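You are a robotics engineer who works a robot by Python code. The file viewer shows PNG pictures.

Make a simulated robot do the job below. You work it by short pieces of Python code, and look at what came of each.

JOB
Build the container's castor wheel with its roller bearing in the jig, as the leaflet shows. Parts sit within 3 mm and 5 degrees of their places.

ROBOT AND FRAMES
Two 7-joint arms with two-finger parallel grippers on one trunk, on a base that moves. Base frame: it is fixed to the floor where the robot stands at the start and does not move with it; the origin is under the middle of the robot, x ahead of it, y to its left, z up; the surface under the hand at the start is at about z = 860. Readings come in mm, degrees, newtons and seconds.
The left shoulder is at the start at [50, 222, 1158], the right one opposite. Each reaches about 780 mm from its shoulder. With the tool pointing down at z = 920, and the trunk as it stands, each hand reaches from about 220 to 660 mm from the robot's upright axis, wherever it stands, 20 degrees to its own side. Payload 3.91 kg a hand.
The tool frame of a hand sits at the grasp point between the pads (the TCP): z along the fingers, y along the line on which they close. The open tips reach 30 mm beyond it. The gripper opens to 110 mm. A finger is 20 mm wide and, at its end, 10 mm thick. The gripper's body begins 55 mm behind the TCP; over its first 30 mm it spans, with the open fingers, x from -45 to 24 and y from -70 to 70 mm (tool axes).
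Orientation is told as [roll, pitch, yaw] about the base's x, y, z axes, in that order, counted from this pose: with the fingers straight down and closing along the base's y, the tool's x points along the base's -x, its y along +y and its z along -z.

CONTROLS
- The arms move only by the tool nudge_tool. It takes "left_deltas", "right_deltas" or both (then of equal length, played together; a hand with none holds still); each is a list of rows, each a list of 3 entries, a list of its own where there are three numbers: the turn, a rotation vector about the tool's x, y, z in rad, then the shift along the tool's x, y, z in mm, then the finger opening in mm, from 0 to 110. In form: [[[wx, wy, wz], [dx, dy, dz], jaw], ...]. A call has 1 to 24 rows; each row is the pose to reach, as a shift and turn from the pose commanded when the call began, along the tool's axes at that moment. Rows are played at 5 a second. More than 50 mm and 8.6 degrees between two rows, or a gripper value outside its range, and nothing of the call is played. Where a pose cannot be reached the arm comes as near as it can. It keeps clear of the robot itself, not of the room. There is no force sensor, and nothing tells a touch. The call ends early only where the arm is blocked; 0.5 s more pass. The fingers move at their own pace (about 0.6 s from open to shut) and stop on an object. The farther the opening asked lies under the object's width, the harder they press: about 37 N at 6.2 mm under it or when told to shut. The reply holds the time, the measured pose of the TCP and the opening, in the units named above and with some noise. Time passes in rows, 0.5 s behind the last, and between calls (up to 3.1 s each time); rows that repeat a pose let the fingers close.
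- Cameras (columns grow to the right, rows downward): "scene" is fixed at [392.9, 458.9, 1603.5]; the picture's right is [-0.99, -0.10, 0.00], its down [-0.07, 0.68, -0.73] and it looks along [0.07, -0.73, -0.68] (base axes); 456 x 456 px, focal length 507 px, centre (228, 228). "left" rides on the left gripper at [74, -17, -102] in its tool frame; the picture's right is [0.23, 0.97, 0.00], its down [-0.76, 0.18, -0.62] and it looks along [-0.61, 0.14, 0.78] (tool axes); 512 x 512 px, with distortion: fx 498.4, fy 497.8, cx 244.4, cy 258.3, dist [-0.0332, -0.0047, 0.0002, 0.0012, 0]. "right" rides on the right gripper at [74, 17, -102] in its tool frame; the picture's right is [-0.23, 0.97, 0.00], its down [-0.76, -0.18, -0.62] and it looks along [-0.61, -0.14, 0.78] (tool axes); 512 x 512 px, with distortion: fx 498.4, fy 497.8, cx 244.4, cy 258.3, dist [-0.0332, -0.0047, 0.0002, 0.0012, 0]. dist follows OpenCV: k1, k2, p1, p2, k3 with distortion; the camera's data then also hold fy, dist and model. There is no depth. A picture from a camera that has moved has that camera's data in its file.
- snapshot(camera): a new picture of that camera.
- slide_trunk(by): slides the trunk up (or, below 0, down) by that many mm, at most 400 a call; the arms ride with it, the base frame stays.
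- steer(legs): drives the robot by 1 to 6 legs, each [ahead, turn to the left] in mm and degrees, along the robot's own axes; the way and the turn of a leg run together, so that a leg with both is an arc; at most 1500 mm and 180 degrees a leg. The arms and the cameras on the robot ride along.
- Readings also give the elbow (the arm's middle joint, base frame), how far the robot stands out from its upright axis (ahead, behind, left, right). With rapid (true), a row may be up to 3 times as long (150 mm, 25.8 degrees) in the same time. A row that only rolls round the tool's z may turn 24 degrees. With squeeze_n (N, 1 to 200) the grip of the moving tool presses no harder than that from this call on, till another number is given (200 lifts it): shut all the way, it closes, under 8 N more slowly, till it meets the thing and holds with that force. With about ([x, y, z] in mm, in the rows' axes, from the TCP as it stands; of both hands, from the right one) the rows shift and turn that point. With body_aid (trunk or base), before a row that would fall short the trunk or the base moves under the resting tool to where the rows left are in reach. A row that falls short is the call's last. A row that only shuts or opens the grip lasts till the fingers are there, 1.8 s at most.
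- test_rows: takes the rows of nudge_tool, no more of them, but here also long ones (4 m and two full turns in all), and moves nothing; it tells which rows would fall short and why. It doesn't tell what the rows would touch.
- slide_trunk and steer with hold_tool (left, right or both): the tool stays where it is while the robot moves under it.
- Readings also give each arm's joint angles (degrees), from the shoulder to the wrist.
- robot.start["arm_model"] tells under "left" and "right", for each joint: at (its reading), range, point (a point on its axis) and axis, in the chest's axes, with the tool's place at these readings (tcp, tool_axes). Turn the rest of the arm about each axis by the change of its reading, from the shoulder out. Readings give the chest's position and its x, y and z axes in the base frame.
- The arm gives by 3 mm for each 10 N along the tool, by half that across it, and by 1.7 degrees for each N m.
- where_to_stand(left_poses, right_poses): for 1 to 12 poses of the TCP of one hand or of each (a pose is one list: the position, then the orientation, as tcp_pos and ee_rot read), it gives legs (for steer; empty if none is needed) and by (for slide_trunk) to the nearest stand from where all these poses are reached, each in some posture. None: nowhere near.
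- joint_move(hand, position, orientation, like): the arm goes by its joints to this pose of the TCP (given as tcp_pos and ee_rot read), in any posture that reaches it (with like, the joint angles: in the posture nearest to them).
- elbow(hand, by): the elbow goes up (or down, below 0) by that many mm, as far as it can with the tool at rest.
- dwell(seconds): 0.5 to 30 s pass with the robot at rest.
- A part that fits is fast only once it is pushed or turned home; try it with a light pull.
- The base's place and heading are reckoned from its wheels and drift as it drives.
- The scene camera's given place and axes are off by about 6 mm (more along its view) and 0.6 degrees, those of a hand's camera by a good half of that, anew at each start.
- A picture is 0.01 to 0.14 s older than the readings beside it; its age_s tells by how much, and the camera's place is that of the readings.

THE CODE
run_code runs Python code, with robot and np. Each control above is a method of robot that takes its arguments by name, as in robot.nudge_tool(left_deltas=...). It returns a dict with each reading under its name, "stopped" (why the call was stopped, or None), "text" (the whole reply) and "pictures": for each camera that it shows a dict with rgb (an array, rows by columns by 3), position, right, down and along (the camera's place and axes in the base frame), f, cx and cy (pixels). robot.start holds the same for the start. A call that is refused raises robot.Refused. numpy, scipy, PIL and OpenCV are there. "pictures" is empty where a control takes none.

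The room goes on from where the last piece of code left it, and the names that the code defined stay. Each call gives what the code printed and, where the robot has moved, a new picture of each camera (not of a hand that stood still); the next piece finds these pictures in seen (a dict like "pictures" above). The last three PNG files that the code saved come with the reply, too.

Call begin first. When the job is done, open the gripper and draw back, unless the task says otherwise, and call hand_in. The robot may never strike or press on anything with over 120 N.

Request:
begin()

```text
The code runs in /workdir/runs/start0.
t: 0.0
left_tcp_pos: [397.1, 75.4, 1114.3]
left_ee_rot: [0.0, 0.0, 0.1]
left_gripper_width: 110.3
left_joint angles: [111.8, 28.0, -88.6, 100.8, -68.8, 97.5, -105.4]
left_elbow: [303.9, 343.8, 1260.8]
right_tcp_pos: [378.4, -271.6, 1134.7]
right_ee_rot: [0.0, 0.0, 0.0]
right_gripper_width: 109.9
right_joint angles: [-22.5, 131.1, 36.7, 109.3, -52.3, 84.3, -141.4]
right_elbow: [142.9, -437.0, 1341.9]
trunk travel left (down, up): [-400.0, 82.0]
robot x, y, heading: [1.2, -0.4, -0.1]
stands out: [442.0, 293.0, 400.0, 513.0]
chest position: [0.2, -0.6, 1157.9]
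chest axes: [[1.0, 0.0, 0.0], [0.0, 1.0, 0.0], [0.0, 0.0, 1.0]]
at 0 s; pictures: scene, right, left
```

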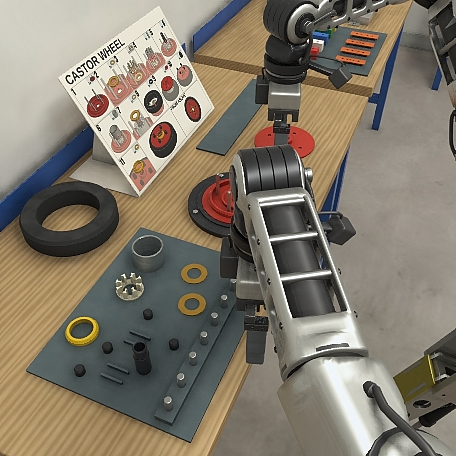

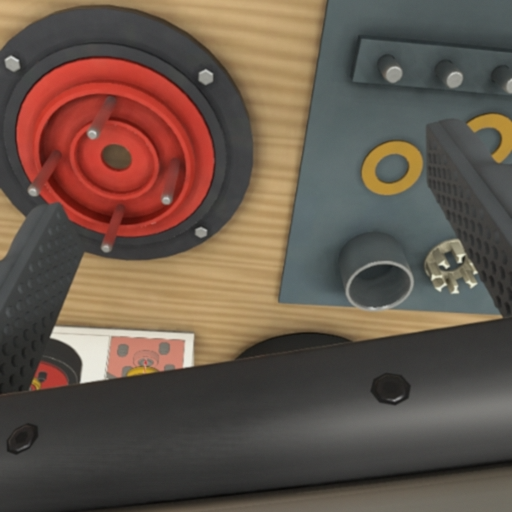

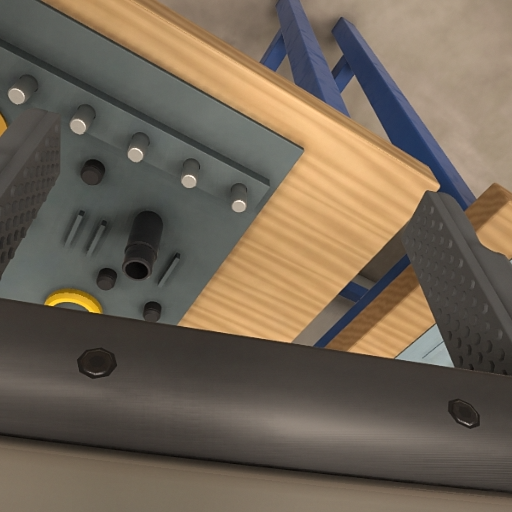

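```python
import numpy as np, cv2, json
from PIL import Image
print(robot.start.keys())
for k,v in robot.start.items():
    if k not in ('pictures','text'): print(k, v)
for c,p in robot.start['pictures'].items():
    print(c, {k:v for k,v in p.items() if k!='rgb'})
im=robot.start['pictures']['scene']['rgb']
Image.fromarray(im[0:220,40:240]).resize((1000,1100),Image.LANCZOS).save('leaf.png')
Image.fromarray(im).resize((1140,1140),Image.LANCZOS).save('scene.png')
print([m for m in dir(robot) if not m.startswith('_')])
```

```text
dict_keys(['stopped', 'text', 't', 'left_tcp_pos', 'left_ee_rot', 'left_gripper_width', 'left_joint angles', 'left_elbow', 'right_tcp_pos', 'right_ee_rot', 'right_gripper_width', 'right_joint angles', 'right_elbow', 'trunk travel left (down, up)', 'robot x, y, heading', 'stands out', 'chest position', 'chest axes', 'pictures', 'arm_model'])
stopped None
t 0.0
left_tcp_pos [397.1, 75.4, 1114.3]
left_ee_rot [0.0, 0.0, 0.1]
left_gripper_width 110.3
left_joint angles [111.8, 28.0, -88.6, 100.8, -68.8, 97.5, -105.4]
left_elbow [303.9, 343.8, 1260.8]
right_tcp_pos [378.4, -271.6, 1134.7]
right_ee_rot [0.0, 0.0, 0.0]
right_gripper_width 109.9
right_joint angles [-22.5, 131.1, 36.7, 109.3, -52.3, 84.3, -141.4]
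right_elbow [142.9, -437.0, 1341.9]
trunk travel left (down, up) [-400.0, 82.0]
robot x, y, heading [1.2, -0.4, -0.1]
stands out [442.0, 293.0, 400.0, 513.0]
chest position [0.2, -0.6, 1157.9]
chest axes [[1.0, 0.0, 0.0], [0.0, 1.0, 0.0], [0.0, 0.0, 1.0]]
arm_model {'left': {'at': [111.77, 27.97, -88.64, 100.82, -68.81, 97.5, -105.43], 'range': [[-66.0, 170.0], [-23.0, 147.0], [-147.0, 147.0], [2.0, 144.0], [-164.0, 164.0], [-115.0, 115.0], [-172.0, 172.0]], 'point': [[50.0, 157.8, 0.0], [50.0, 222.2, 0.0], [123.2, 264.1, 29.2], [302.6, 344.2, 101.4], [344.8, 262.0, 120.7], [396.7, 74.9, 146.3], [396.7, 74.9, 91.3]], 'axis': [[0.0, -1.0, 0.0], [-0.3709, 0.0, 0.9287], [-0.8202, -0.469, -0.3276], [0.3812, -0.021, -0.9243], [-0.2651, 0.9553, -0.131], [0.9636, 0.2674, 0.0003], [-0.0004, 0.0004, 1.0]], 'slides': [False, False, False, False, False, False, False], 'tcp': [396.7, 74.9, -43.7], 'tool_axes': [[-1.0, -0.0014, -0.0004], [-0.0014, 1.0, -0.0004], [0.0004, -0.0004, -1.0]]}, 'right': {'at': [-22.54, 131.15, 36.69, 109.32, -52.27, 84.29, -141.43], 'range': [[-66.0, 170.0], [-23.0, 147.0], [-147.0, 147.0], [2.0, 144.0], [-164.0, 164.0], [-115.0, 115.0], [-172.0, 172.0]], 'point': [[50.0, -157.8, 0.0], [50.0, -222.2, 0.0], [72.5, -289.5, 54.3], [143.3, -438.5, 183.0], [225.8, -392.9, 186.1], [378.3, -271.5, 166.7], [378.3, -271.5, 111.7]], 'axis': [[0.0, -1.0, 0.0], [-0.9236, 0.0, 0.3833], [0.2522, -0.753, 0.6077], [-0.3203, 0.5277, 0.7867], [0.7783, 0.6201, -0.099], [-0.6232, 0.7821, -0.0005], [0.0007, 0.0, -1.0]], 'slides': [False, False, False, False, False, False, False], 'tcp': [378.4, -271.5, -23.3], 'tool_axes': [[-1.0, 0.0004, -0.0007], [0.0004, 1.0, 0.0], [0.0007, 0.0, -1.0]]}}
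scene {'position': array([ 392.9,  458.9, 1603.5]), 'right': array([-0.9947, -0.1026,  0.    ]), 'down': array([-0.0701,  0.6796, -0.7302]), 'along': array([ 0.0749, -0.7263, -0.6832]), 'f': 506.7, 'cx': 228.0, 'cy': 228.0, 'age_s': 0.113}
right {'position': array([ 304.4, -254.3, 1236.2]), 'right': array([0.2272, 0.9739, 0.0016]), 'down': array([ 0.7606, -0.1784,  0.6242]), 'along': array([ 0.6082, -0.1406, -0.7812]), 'f': 498.4, 'cx': 244.4, 'cy': 258.3, 'fy': 497.8, 'dist': array([-0.0332, -0.0047,  0.0002,  0.0012,  0.    ]), 'model': 'radial', 'age_s': 0.1}
left {'position': array([ 321.8,   56.3, 1214.5]), 'right': array([-2.290e-01,  9.734e-01, -3.000e-04]), 'down': array([0.761 , 0.1792, 0.6234]), 'along': array([ 0.607 ,  0.1425, -0.7819]), 'f': 498.4, 'cx': 244.4, 'cy': 258.3, 'fy': 497.8, 'dist': array([-0.0332, -0.0047,  0.0002,  0.0012,  0.    ]), 'model': 'radial', 'age_s': 0.113}
['Refused', 'start']
at 0 s; pictures: leaf.png, scene.png
```

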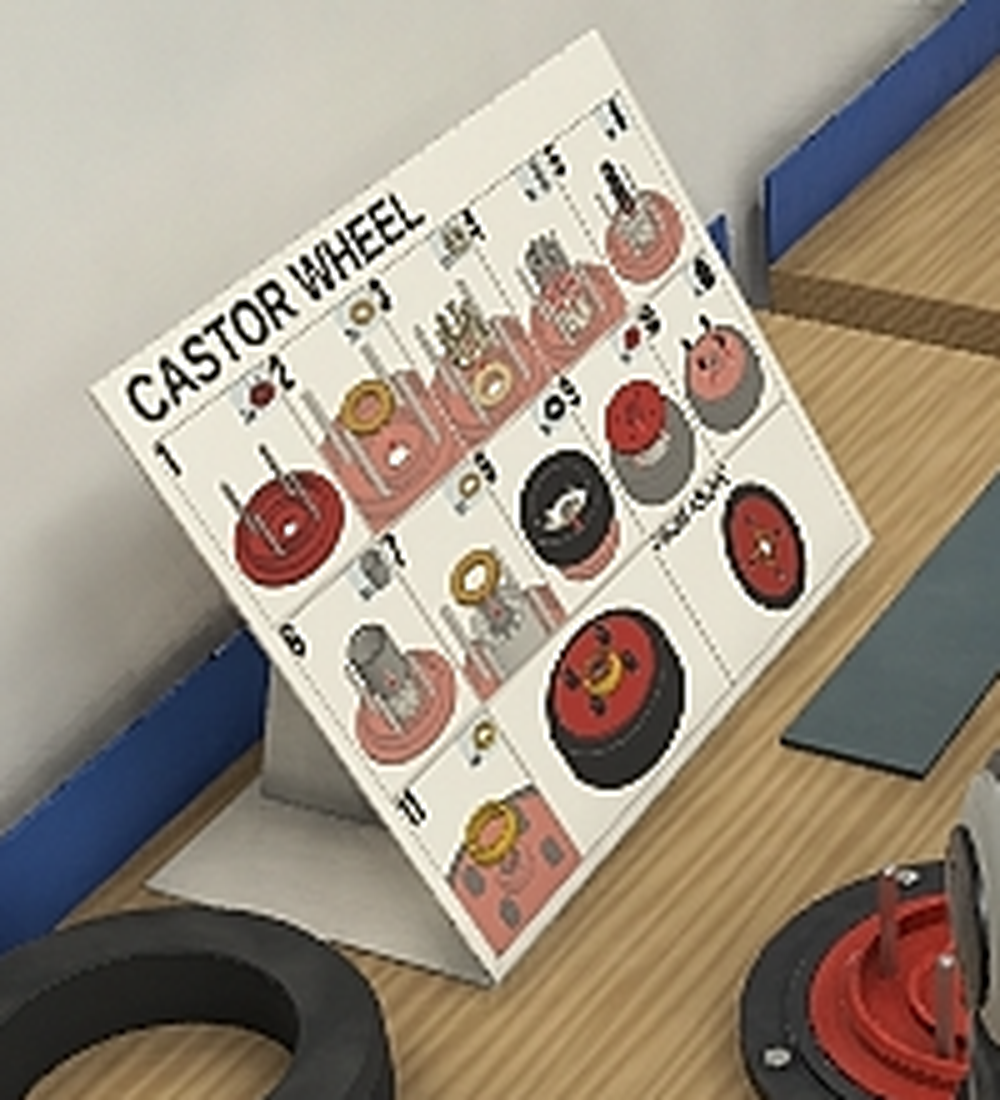

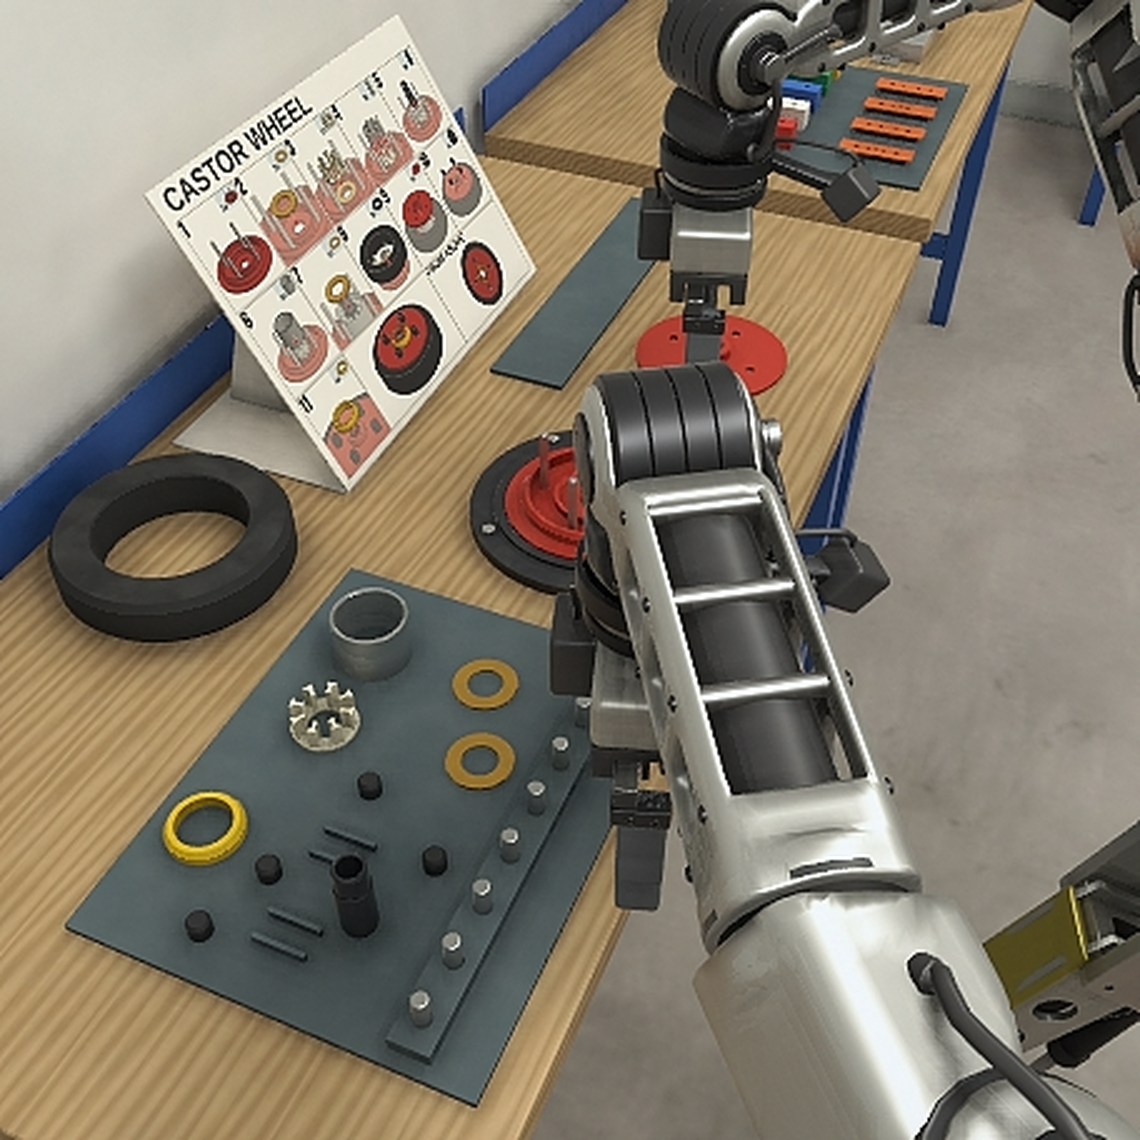

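```python
from scipy.spatial.transform import Rotation as Rot
import scipy.optimize as so
np.set_printoptions(precision=2, suppress=True, linewidth=160)
R0=np.diag([-1.,1,-1])
def rpy2R(r): return Rot.from_euler('xyz',r,degrees=True).as_matrix()@R0
def R2rpy(R): return Rot.from_matrix(R@R0.T).as_euler('xyz',degrees=True)
def Kd(p):
    K=np.array([[p['f'],0,p['cx']],[0,p.get('fy',p['f']),p['cy']],[0,0,1.]])
    return K, np.array(p.get('dist',np.zeros(5)),float)
def camR(p):
    M=np.array([p['right'],p['down'],p['along']],float).T
    U,_,V=np.linalg.svd(M); return U@V
def ray(p,uv):
    K,d=Kd(p); n=cv2.undistortPoints(np.array(uv,float).reshape(-1,1,2),K,d).reshape(-1,2)
    v=np.c_[n,np.ones(len(n))]@camR(p).T
    return v/np.linalg.norm(v,axis=1,keepdims=True)
def onz(p,uv,z):
    v=ray(p,uv); o=np.array(p['position'],float)
    r=o+v*((z-o[2])/v[:,2])[:,None]
    return r[0] if np.ndim(uv)==1 else r
def proj(p,X):
    K,d=Kd(p); Xc=(np.array(X,float).reshape(-1,3)-p['position'])@camR(p)
    r=cv2.projectPoints(Xc,np.zeros(3),np.zeros(3),K,d)[0].reshape(-1,2)
    return r[0] if np.ndim(X)==1 else r
def tri(obs):
    A=np.zeros((3,3));b=np.zeros(3)
    for p,uv in obs:
        v=ray(p,uv)[0];M=np.eye(3)-np.outer(v,v);A+=M;b+=M@p['position']
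    X=np.linalg.solve(A,b)
    return X,[np.round(proj(p,X)-uv,1) for p,uv in obs]
S0=robot.start['pictures']
sc=S0['scene']
for n,uv in dict(leafBL=(347,490),leafBR=(537,270),tyre=(175,560),race=(371,655),cage=(324,725),w1=(485,684),w2=(480,760),clip=(205,830),sleeve=(358,922),rim2=(712,358),matA=(66,928),matB=(476,1104),matC=(352,570),edge1=(525,1138),edge2=(925,242),mat2a=(492,371),mat2b=(561,386)).items():
    print(n,onz(sc,np.array(uv)/2.5,860))
print('jig',onz(S0['right'],(116,157),870))
print(tri([(sc,np.array((485,684))/2.5),(S0['right'],(392,168))]))
```

```text
leafBL [ 689.84 -417.75  860.  ]
leafBR [ 563.99 -830.    860.  ]
tyre [ 816.13 -309.03  860.  ]
race [ 622.86 -215.96  860.  ]
cage [ 642.64 -140.91  860.  ]
w1 [ 527.27 -194.62  860.  ]
w2 [ 519.58 -119.88  860.  ]
clip [702.71 -38.46 860.  ]
sleeve [579.09  22.33 860.  ]
rim2 [ 359.95 -669.68  860.  ]
matA [769.72  46.48 860.  ]
matB [482.31 134.63 860.  ]
matC [ 660.71 -312.31  860.  ]
edge1 [450.88 151.41 860.  ]
edge2 [ 113.5  -941.99  860.  ]
mat2a [ 585.37 -622.38  860.  ]
mat2b [ 511.62 -603.01  860.  ]
jig [ 463.05 -397.78  870.  ]
(array([ 523.45, -181.28,  874.05]), [array([0.6, 0.4]), array([-0.3,  1.7])])
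at 0 s; pictures: none, as the robot has not moved
```

```python
cmd={h:[np.array(robot.start[h+'_tcp_pos'],float),rpy2R(robot.start[h+'_ee_rot']),110.] for h in ('left','right')}
last=dict(robot.start)
def meas(h,r=None):
    r=r or last
    return np.array(r[h+'_tcp_pos'],float),rpy2R(r[h+'_ee_rot'])
def upd(r):
    global last
    for k,v in r.items():
        if k!='pictures': last[k]=v
    last['pictures']=r.get('pictures',{})
    return r
def mkrows(h,wps,step=40.,astep=7.5):
    P0,Rr0,j=cmd[h]; P,R=P0.copy(),Rr0.copy(); out=[]
    for w in wps:
        P1=P if w[0] is None else np.array(w[0],float); R1=R if w[1] is None else w[1]
        j1=j if len(w)<3 or w[2] is None else w[2]
        st=step if len(w)<4 else w[3]
        rv=Rot.from_matrix(R.T@R1).as_rotvec()
        n=int(max(1,np.ceil(np.linalg.norm(P1-P)/st-1e-6),np.ceil(np.degrees(np.linalg.norm(rv))/astep-1e-6)))
        for i in range(1,n+1):
            out.append((P+(P1-P)*i/n,R@Rot.from_rotvec(rv*i/n).as_matrix(),j1))
        P,R,j=P1,R1,j1
    return out
def rel(h,poses):
    P0,Rr0,_=cmd[h]
    return [[Rot.from_matrix(Rr0.T@R).as_rotvec().tolist(),(Rr0.T@(P-P0)).tolist(),float(j)] for P,R,j in poses]
def report(h):
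    P,R=meas(h); e=P-cmd[h][0]; er=np.degrees(Rot.from_matrix(R@cmd[h][1].T).as_rotvec())
    print(h,'pos',P,'rot',np.array(last[h+'_ee_rot']),'jaw',last[h+'_gripper_width'],'| err',e,er,'t',last['t'])
def play(h,poses,quiet=False,**kw):
    r=None
    for i in range(0,len(poses),24):
        ch=poses[i:i+24]
        r=upd(robot.nudge_tool(**{h+'_deltas':rel(h,ch)},**kw))
        cmd[h]=[ch[-1][0].copy(),ch[-1][1].copy(),ch[-1][2]]
        if r['stopped']:
            print('STOPPED',r['stopped']); print(r['text']); report(h)
            raise RuntimeError('stopped')
    if not quiet: report(h)
    return r
def path(h,wps,step=40.,astep=7.5,quiet=False,**kw): return play(h,mkrows(h,wps,step,astep),quiet,**kw)
def go(h,P=None,R=None,jaw=None,step=40.,astep=7.5,quiet=False,**kw): return path(h,[(P,R,jaw)],step,astep,quiet,**kw)
def test(h,wps):
    poses=mkrows(h,wps,step=1e4,astep=170)
    r=robot.test_rows(**{h+'_deltas':rel(h,poses)}); print(r['text']); return r
def snap(c):
    r=upd(robot.snapshot(camera=c)); return r['pictures'][c]
def save(im,name,s=2,box=None,interp=Image.BICUBIC):
    if isinstance(im,dict): im=im['rgb']
    if box is not None: im=im[max(box[1],0):box[3],max(box[0],0):box[2]]
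    Image.fromarray(np.ascontiguousarray(im)).resize((int(im.shape[1]*s),int(im.shape[0]*s)),interp).save(name)
# leaflet plane
BL=onz(sc,np.array((347,490))/2.5,865);BR=onz(sc,np.array((537,270))/2.5,865)
u=(BR-BL)/np.linalg.norm(BR-BL)
for B,uv in((BL,(146,196)),(BR,(398,15))):
    v=ray(sc,np.array(uv)/2.5)[0];t=((B-sc['position'])@u)/(v@u);T=sc['position']+t*v;print(B,T,np.linalg.norm(T-B))
Rv=rpy2R([0,-28,-10])
test('right',[([460,-540,1130],Rv)])
```

```text
[ 687.84 -411.85  865.  ] [ 832.08 -455.88 1124.27] 299.93849163736627
[ 562.84 -821.33  865.  ] [ 708.53 -865.81 1127.08] 303.1293844601273
every row is in reach
at 0 s; pictures: scene
```

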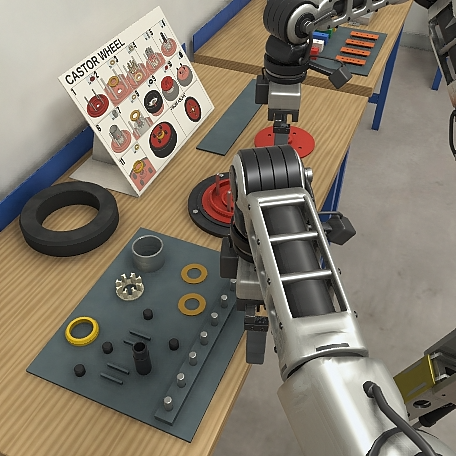

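```python
# nominal camera mounts in tool frame
mount={}
for h in('left','right'):
    P,R=meas(h,robot.start);p=S0[h]
    mount[h]=(np.array([74,-17. if h=='left' else 17.,-102]),R.T@camR(p))
    print(h,R.T@(p['position']-P),mount[h][1].T)
def lookpose(h,C,target,row=190,yaw=None):
    d=np.array(target,float)-C; az=np.arctan2(d[1],d[0]) if yaw is None else np.radians(yaw)
    hd=np.array([np.cos(az),np.sin(az),0]); el=np.arctan2(d[2],d@hd)+np.arctan((258-row)/498)
    al=hd*np.cos(el)+np.array([0,0,1])*np.sin(el); rt=np.array([-np.sin(az),np.cos(az),0]); dn=np.cross(al,rt)
    Rc=np.array([rt,dn,al]).T; R=Rc@mount[h][1].T
    return np.array(C)-R@mount[h][0],R
LC=np.array([697,-639,995.]); ln=np.array([-0.955*.866,0.295*.866,.5])
P,R=lookpose('right',LC+ln*430,LC,row=180)
print(P,R2rpy(R)); test('right',[(P,R)])
go('right',P,R)
```

```text
left [  75.33  -18.97 -100.2 ] [[ 0.23  0.97  0.  ]
 [-0.76  0.18 -0.62]
 [-0.61  0.14  0.78]]
right [  74.    17.3 -101.5] [[-0.23  0.97 -0.  ]
 [-0.76 -0.18 -0.62]
 [-0.61 -0.14  0.78]]
[ 453.18 -563.59 1160.17] [ -7.64 -29.37  -2.06]
right hand would fall short: row 1 (row 1: joint 7 at its end (1 is at the shoulder); short by 33.0 mm and 3.0 degrees; another posture of the arm reaches the last pose; with body_aid the robot looks for a place from which the rows are in reach)
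right pos [ 444.7 -533.5 1158.1] rot [ -6.8 -26.8  -2.4] jaw 109.9 | err [-8.48 30.09 -2.07] [0.84 2.54 0.05] t 2.4
at 2 s; pictures: scene, right
```

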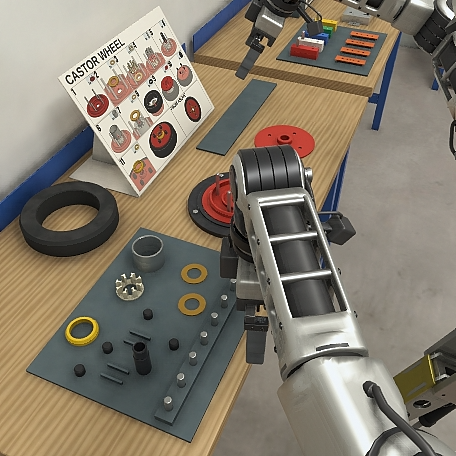

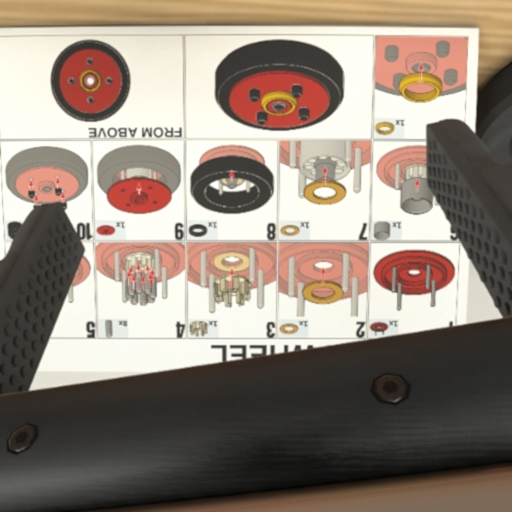

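```python
print(last['text'])
p=seen['right'];L1=p
save(p['rgb'][:390][::-1,::-1],'leaf.png',3)
```

```text
t: 2.4
left_tcp_pos: [397.1, 75.3, 1114.3]
left_ee_rot: [0.0, 0.0, 0.1]
left_gripper_width: 110.3
left_joint angles: [111.7, 28.0, -88.7, 100.8, -68.8, 97.5, -105.4]
left_elbow: [306.8, 346.1, 1259.1]
right_tcp_pos: [444.7, -533.5, 1158.1]
right_ee_rot: [-6.8, -26.8, -2.4]
right_gripper_width: 109.9
right_joint angles: [-19.9, 102.6, 39.9, 86.2, -88.7, 84.1, -172.7]
right_elbow: [91.1, -509.2, 1228.2]
right hand out of reach, approached as far as the arm can: row 8 (row 8: joint 7 at its end (1 is at the shoulder); short by 30.0 mm and 3.0 degrees)
right joints allow a turn about the tool's z of: [340.0, 0.0]
trunk travel left (down, up): [-400.0, 82.0]
robot x, y, heading: [1.2, -0.4, -0.1]
stands out: [473.0, 293.0, 400.0, 604.0]
chest position: [0.2, -0.6, 1158.1]
chest axes: [[1.0, 0.0, 0.0], [0.0, 1.0, 0.0], [0.0, 0.0, 1.0]]
at 2 s; pictures: leaf.png
```

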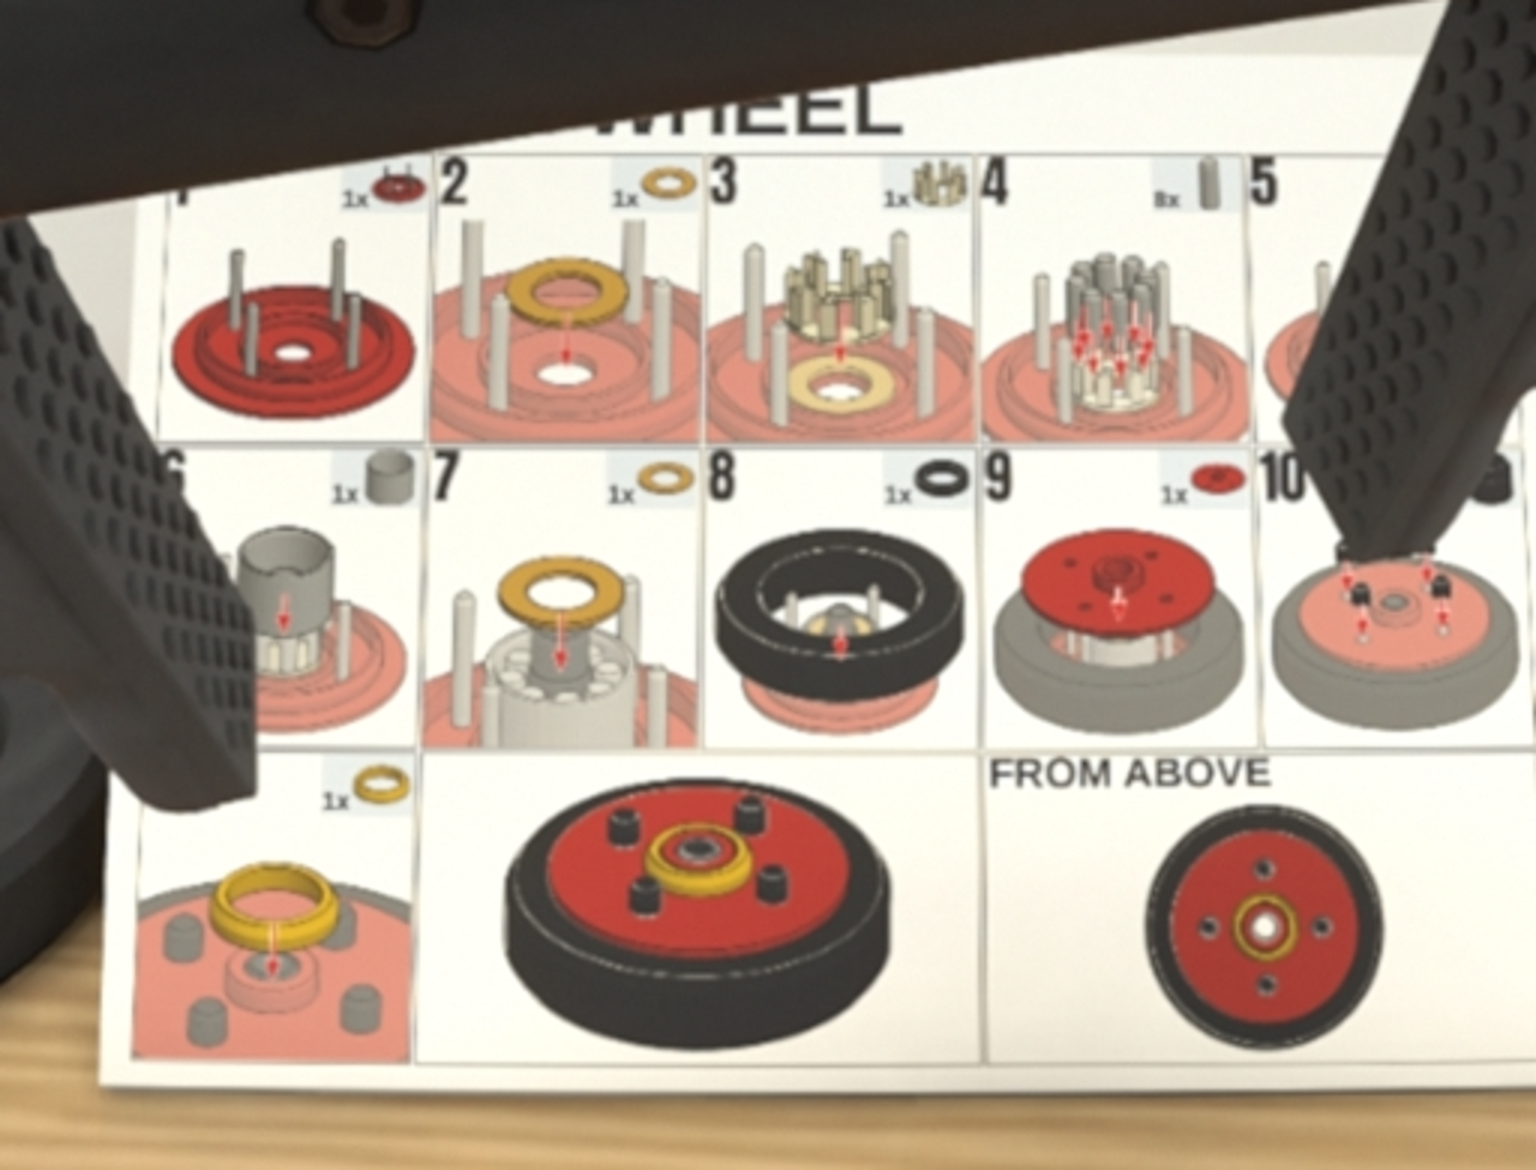

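```python
AM=robot.start['arm_model']
def fk(h,q,pts=False):
    m=AM[h];R=np.eye(3);t=np.zeros(3);J=[]
    for i in range(7):
        a=np.array(m['axis'][i]);a=a/np.linalg.norm(a);p=np.array(m['point'][i])
        J.append((R@p+t,R@a))
        Ri=Rot.from_rotvec(a*np.radians(q[i]-m['at'][i])).as_matrix()
        t=t+R@(p-Ri@p);R=R@Ri
    P=R@np.array(m['tcp'])+t;Rt=R@np.array(m['tool_axes']).T
    return (P,Rt,J) if pts else (P,Rt)
def chest():
    return np.array(last['chest position']),np.array(last['chest axes']).T
def ik(h,P,R,q0,ch=None,it=200,mid=0.02):
    c,Rc=ch or chest(); P=Rc.T@(np.array(P)-c);R=Rc.T@R
    rg=np.array(AM[h]['range']);q=np.array(q0,float)
    for k in range(it):
        p,r,J=fk(h,q,True)
        e=np.r_[(P-p)/300,Rot.from_matrix(R@r.T).as_rotvec()]
        Jm=np.array([np.r_[np.cross(a,p-o)/300,a] for o,a in J]).T
        Ji=Jm.T@np.linalg.inv(Jm@Jm.T+1e-3*np.eye(6))
        x=(q-rg.mean(1))/(rg[:,1]-rg[:,0])*2
        dq=Ji@e+(np.eye(7)-Ji@Jm)@(-mid*x**3*3)*(k<it-20)
        n=np.abs(dq).max()
        if n>0.3:dq*=0.3/n
        q=np.clip(q+np.degrees(dq),rg[:,0],rg[:,1])
        if n<1e-4 and np.linalg.norm(e)<1e-4:break
    p,r,J=fk(h,q,True)
    return q,np.linalg.norm(P-p)+300*np.linalg.norm(Rot.from_matrix(R@r.T).as_rotvec()),Rc@J[3][0]+c
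p,r=fk('right',last['right_joint angles']);print(p+chest()[0],R2rpy(r))
r=upd(robot.nudge_tool(right_deltas=[[[0,0,0],[0,0,0],110]]));print(r['text'])
```

```text
[ 445.22 -534.53 1158.98] [ -6.79 -26.8   -2.36]
t: 2.7
left_tcp_pos: [397.1, 75.3, 1114.3]
left_ee_rot: [0.0, 0.0, 0.1]
left_gripper_width: 110.3
left_joint angles: [111.7, 28.0, -88.7, 100.8, -68.8, 97.5, -105.4]
left_elbow: [306.8, 346.1, 1259.1]
right_tcp_pos: [444.8, -533.5, 1158.2]
right_ee_rot: [-6.8, -26.8, -2.4]
right_gripper_width: 109.9
right_joint angles: [-19.9, 102.6, 39.9, 86.2, -88.7, 84.1, -172.7]
right_elbow: [91.1, -509.2, 1228.2]
right joints allow a turn about the tool's z of: [340.0, 0.0]
trunk travel left (down, up): [-400.0, 82.0]
robot x, y, heading: [1.2, -0.4, -0.1]
stands out: [473.0, 293.0, 400.0, 604.0]
chest position: [0.2, -0.6, 1158.1]
chest axes: [[1.0, 0.0, 0.0], [0.0, 1.0, 0.0], [0.0, 0.0, 1.0]]
at 3 s; pictures: scene
```

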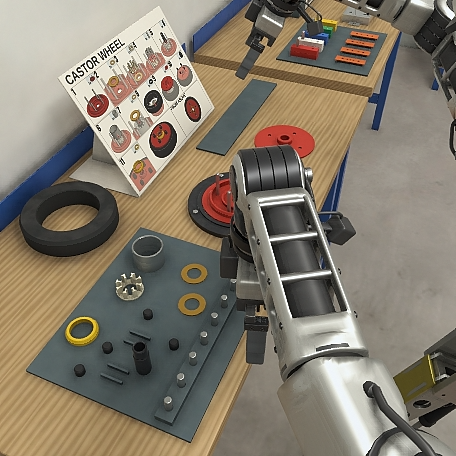

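```python
def sync(h):
    P,R=meas(h);cmd[h][0]=P;cmd[h][1]=R
sync('right')
def play(h,poses,quiet=False,**kw):
    r=None
    for i in range(0,len(poses),24):
        ch=poses[i:i+24]
        r=upd(robot.nudge_tool(**{h+'_deltas':rel(h,ch)},**kw))
        cmd[h]=[ch[-1][0].copy(),ch[-1][1].copy(),ch[-1][2]]
        if r['stopped'] or 'out of reach' in r['text'] or 'short' in r['text']:
            print('STOPPED',r['stopped']); print(r['text']); report(h); sync(h)
            raise RuntimeError('stopped')
    if not quiet: report(h)
    return r
def jmove(h,P,R,like=None):
    kw={} if like is None else dict(like=[float(x) for x in like])
    r=upd(robot.joint_move(hand=h,position=[float(x) for x in P],orientation=[float(x) for x in R2rpy(R)],**kw))
    cmd[h][0]=np.array(P,float);cmd[h][1]=R.copy();report(h);print(last[h+'_joint angles'],last[h+'_elbow'],r['stopped'])
    return r
go('right',[360,-400,1170],rpy2R([0,-10,-10]))
q=np.array(last['right_joint angles']);print(q)
q2=q.copy();q2[4]+=180;q2[5]*=-1;q2[6]+=180
print(q2,fk('right',q2)[0]+chest()[0])
try:
    r=jmove('right',cmd['right'][0],cmd['right'][1],q2);print(r['text'])
except robot.Refused as e: print(e)
```

```text
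right pos [ 360.4 -398.1 1170. ] rot [ -0.2 -10.  -10.2] jaw 109.9 | err [0.4 1.9 0. ] [-0.19  0.03 -0.23] t 4.0
[ -15.2  105.2   44.1  106.9  -72.9  103.8 -142.6]
[ -15.2  105.2   44.1  106.9  107.1 -103.8   37.4] [ 359.76 -399.54 1170.03]
right pos [ 361.6 -399.7 1169.8] rot [ -0.1 -10.1  -9.9] jaw 109.9 | err [ 1.6  0.3 -0.2] [-0.11 -0.08  0.08] t 10.7
[-13.4, 105.6, 42.1, 106.5, 107.6, -103.3, 36.5] [85.9, -503.1, 1245.5] None
t: 10.7
left_tcp_pos: [397.2, 75.4, 1114.3]
left_ee_rot: [0.0, 0.0, 0.1]
left_gripper_width: 110.3
left_joint angles: [111.8, 28.0, -88.6, 100.8, -68.8, 97.5, -105.4]
left_elbow: [303.6, 347.1, 1258.7]
right_tcp_pos: [361.6, -399.7, 1169.8]
right_ee_rot: [-0.1, -10.1, -9.9]
right_gripper_width: 109.9
right_joint angles: [-13.4, 105.6, 42.1, 106.5, 107.6, -103.3, 36.5]
right_elbow: [85.9, -503.1, 1245.5]
trunk travel left (down, up): [-400.0, 82.0]
robot x, y, heading: [1.2, -0.4, -0.1]
stands out: [442.0, 293.0, 400.0, 572.0]
chest position: [-0.2, 1.3, 1157.6]
chest axes: [[1.0, 0.0, 0.0], [0.0, 1.0, 0.0], [0.0, 0.0, 1.0]]
at 11 s; pictures: scene, right
```

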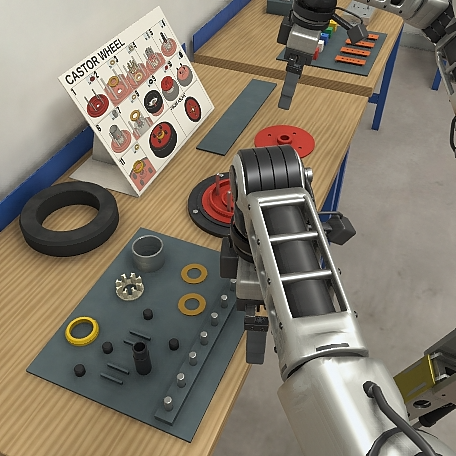

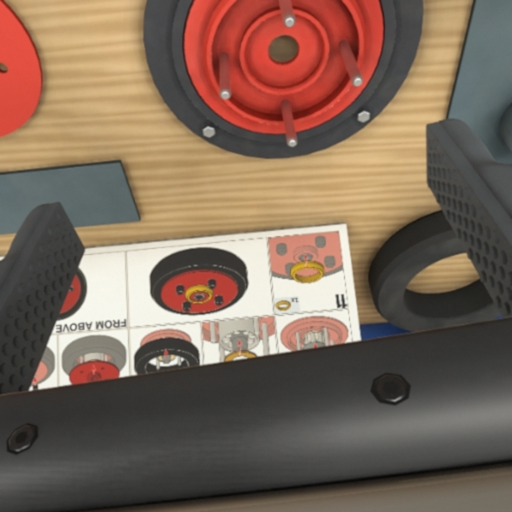

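```python
LBL=np.array([687.8,-411.9,865.]);lu=np.array([-0.292,-0.956,0]);lv=np.array([0.956*.5,-0.292*.5,.866]);ln=-np.cross(lu,lv);ln*=np.sign(ln[2])
def leafpose(u,v,d):
    T=LBL+lu*u+lv*v
    P,R=lookpose('right',T+ln*d,T,row=170)
    tips=[P+R@np.array([x,y,30]) for x in(-10,10) for y in(-65,65)]
    print(P,R2rpy(R),'clear',min((t-LBL)@ln for t in tips),min(t[2] for t in tips))
    return P,R
LV=[leafpose(*a) for a in[(130,175,260),(310,175,260),(290,50,280)]]
test('right',LV)
```

```text
[ 631.07 -530.35 1098.95] [ -7.98 -30.47  -1.7 ] clear 95.92714464978926 1060.4951889086756
[ 578.51 -702.43 1098.95] [ -7.98 -30.47  -1.7 ] clear 95.9271446497892 1060.4951889086756
[ 508.05 -660.   1000.69] [ -7.98 -30.47  -1.7 ] clear 115.90626855378913 962.2371889086754
right hand would fall short: row 2, 3 (row 2: joint 1, 5 at its end (1 is at the shoulder); short by 121.0 mm and 0.0 degrees; another posture of the arm reaches the last pose; with body_aid the robot looks for a place from which the rows are in reach)
at 11 s; pictures: scene
```

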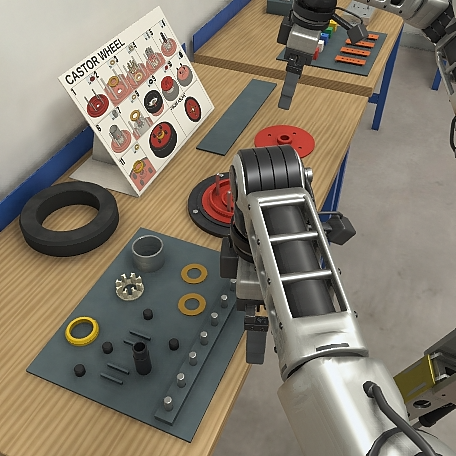

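```python
r=go('right',*LV[0]);L2=r['pictures']['right'];print(last['right_joint angles'],last['right_elbow'])
save(L2['rgb'][:390][::-1,::-1],'leafA.png',3)
T=LBL+lu*340+lv*175
C=LBL+lu*230+lv*175+ln*255
P,R=lookpose('right',C,T,row=170);print(P,R2rpy(R));t=test('right',[(P,R)])
```

```text
right pos [ 633.2 -531.1 1098.9] rot [ -7.8 -30.3  -1.8] jaw 109.9 | err [ 2.13 -0.75 -0.05] [ 0.16  0.17 -0.01] t 12.8
Traceback (most recent call last):
  File "code9", line 2, in <module>
    r=go('right',*LV[0]);L2=r['pictures']['right'];print(last['right_joint angles'],last['right_elbow'])
                            ~~~~~~~~~~~~~^^^^^^^^^
KeyError: 'right'
at 13 s; pictures: scene, right
```

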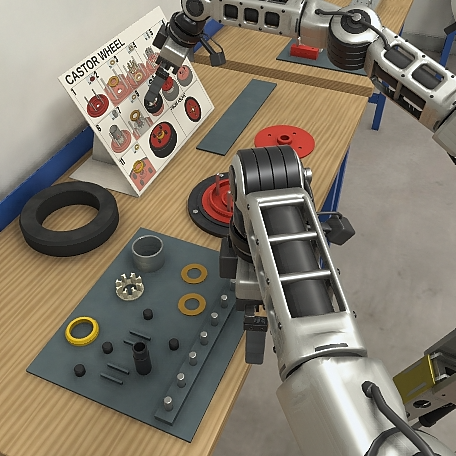

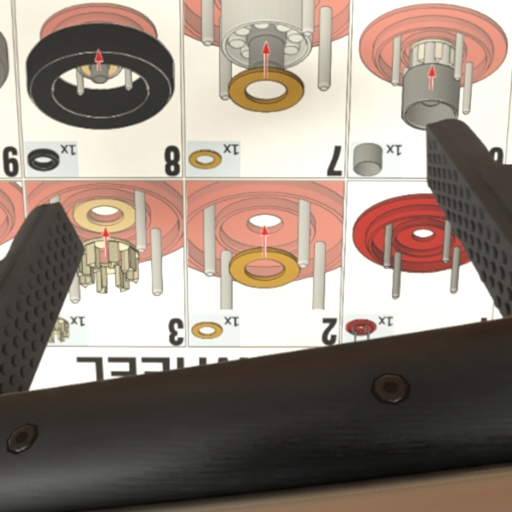

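```python
L2=snap('right');print(last['text'])
save(L2['rgb'][:390][::-1,::-1],'leafA.png',3)
T=LBL+lu*340+lv*175
C=LBL+lu*230+lv*175+ln*255
P,R=lookpose('right',C,T,row=170);print(P,R2rpy(R));t=test('right',[(P,R)])
```

```text
taken
[ 580.37 -675.35 1102.  ] [ -8.82 -33.05 -27.74]
right hand would fall short: row 1 (row 1: joint 1, 5 at its end (1 is at the shoulder); short by 48.0 mm and 9.0 degrees; no clear posture reaches the last pose from here; it does with the base 100.0 mm ahead and 0.0 to the left; it does with the tool turned by [-16.0, -25.0, 4.0] degrees about the base axes; with body_aid the robot looks for a place from which the rows are in reach)
at 13 s; pictures: scene, leafA.png
```

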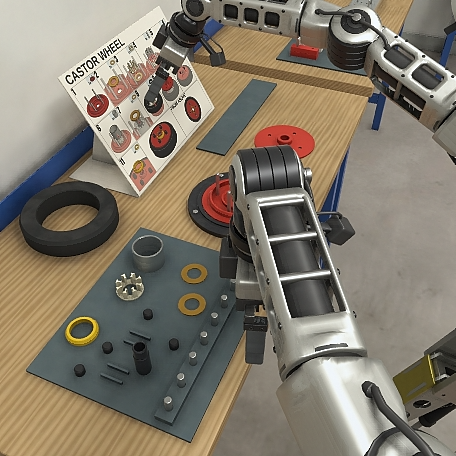

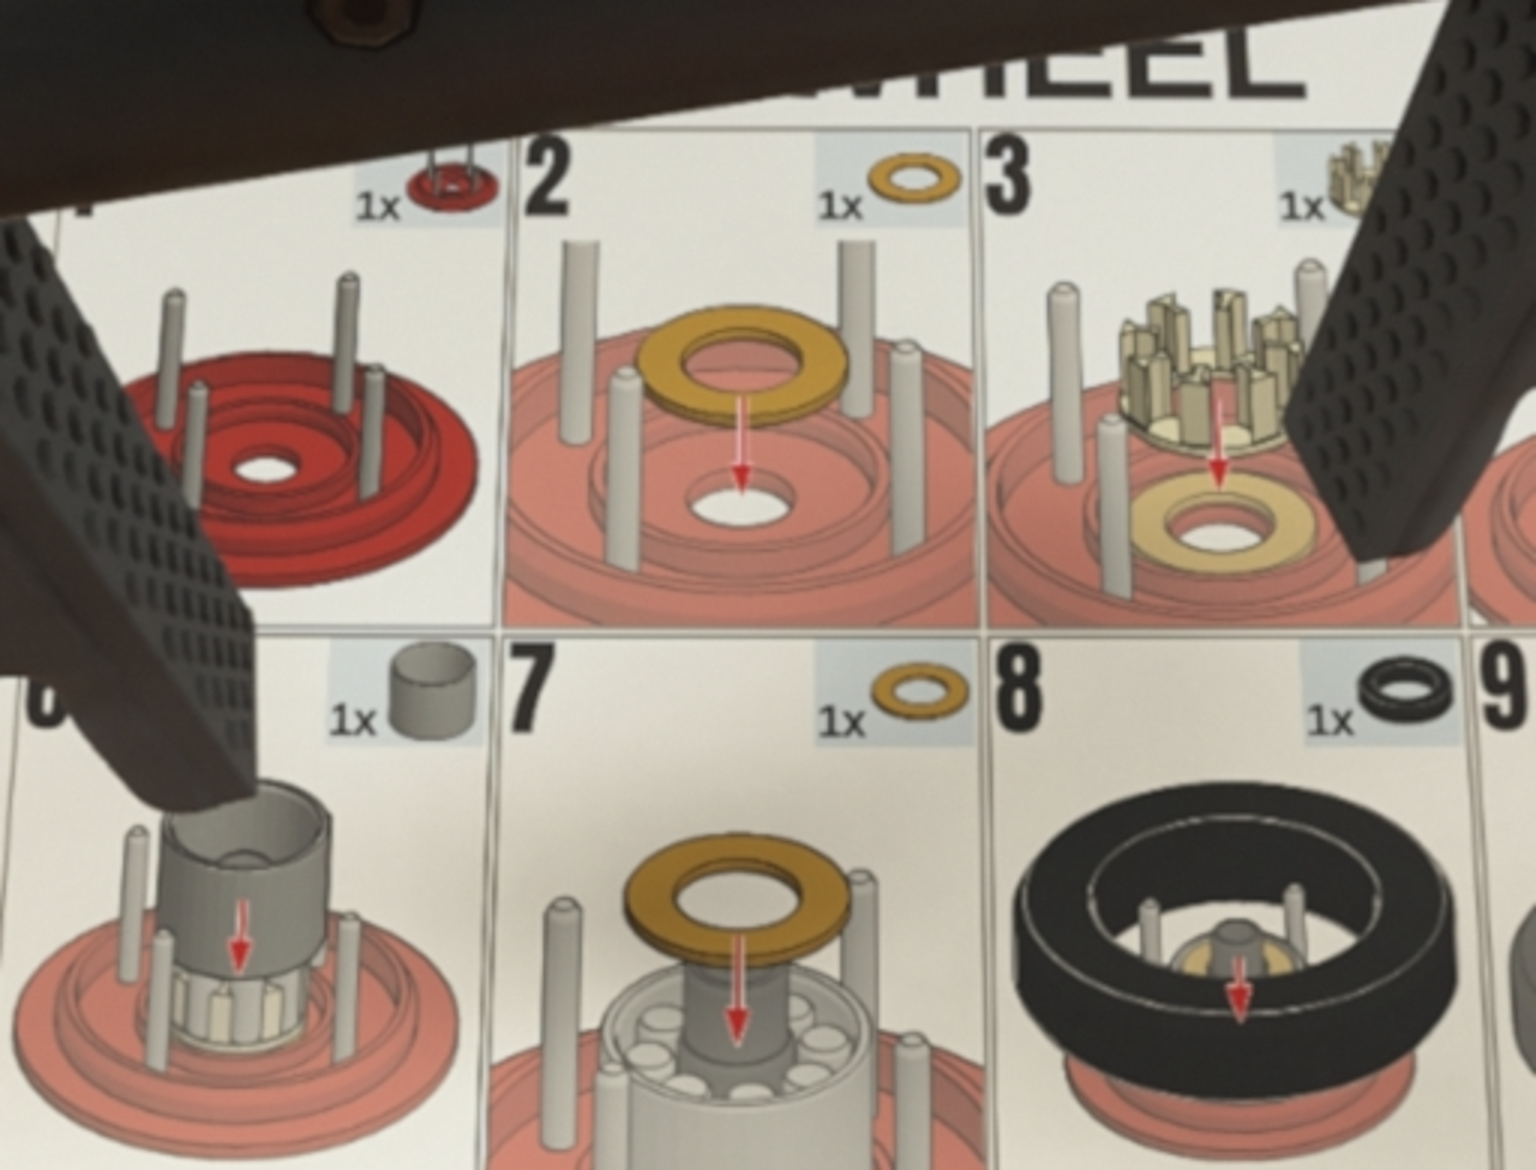

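```python
for k in ['left_tcp_pos','left_joint angles','right_joint angles','right_elbow','chest position','chest axes','robot x, y, heading']: print(k,last[k])
for uu,d in[(190,290),(150,270),(220,330)]:
    C=LBL+lu*uu+lv*165+ln*d
    P,R=lookpose('right',C,T,row=170);print(P,R2rpy(R));t=test('right',[(P,R)])
```

```text
left_tcp_pos [397.0, 75.3, 1114.4]
left_joint angles [111.8, 28.0, -88.7, 100.9, -68.8, 97.5, -105.4]
right_joint angles [-65.9, 137.5, 50.0, 33.2, 117.4, -61.5, -10.6]
right_elbow [264.8, -417.4, 1240.7]
chest position [-0.4, 1.3, 1157.6]
chest axes [[1.0, -0.0001, 0.0003], [0.0001, 1.0, 0.0], [-0.0003, 0.0, 1.0]]
robot x, y, heading [1.2, -0.4, -0.1]
[ 553.75 -633.84 1116.44] [ -9.71 -35.6  -31.11]
every row is in reach
[ 569.19 -612.54 1111.11] [-10.48 -37.7  -38.81]
every row is in reach
[ 522.53 -639.41 1132.71] [ -9.12 -33.92 -23.52]
every row is in reach
at 13 s; pictures: scene
```

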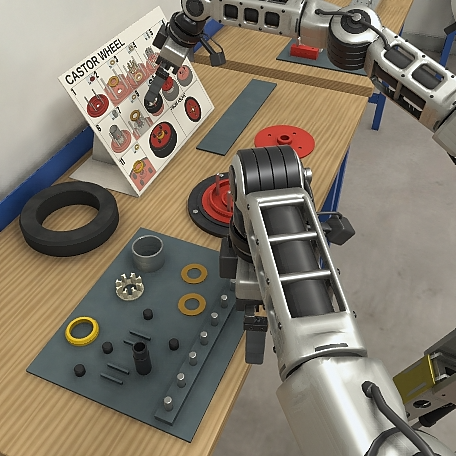

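```python
C=LBL+lu*190+lv*165+ln*290
P,R=lookpose('right',C,T,row=170);go('right',P,R)
L3=snap('right');save(L3['rgb'][:390][::-1,::-1],'leafB.png',3)
a=S0['scene']['rgb'][140:380,200:370];b=seen['scene']['rgb'][140:380,200:370]
save(np.hstack([a,b]),'cmp.png',4)
```

```text
right pos [ 554.1 -633.7 1117.5] rot [ -9.8 -35.7 -31.2] jaw 109.9 | err [0.35 0.14 1.06] [-0.11 -0.04 -0.14] t 14.3
at 14 s; pictures: scene, right, leafB.png, cmp.png
```

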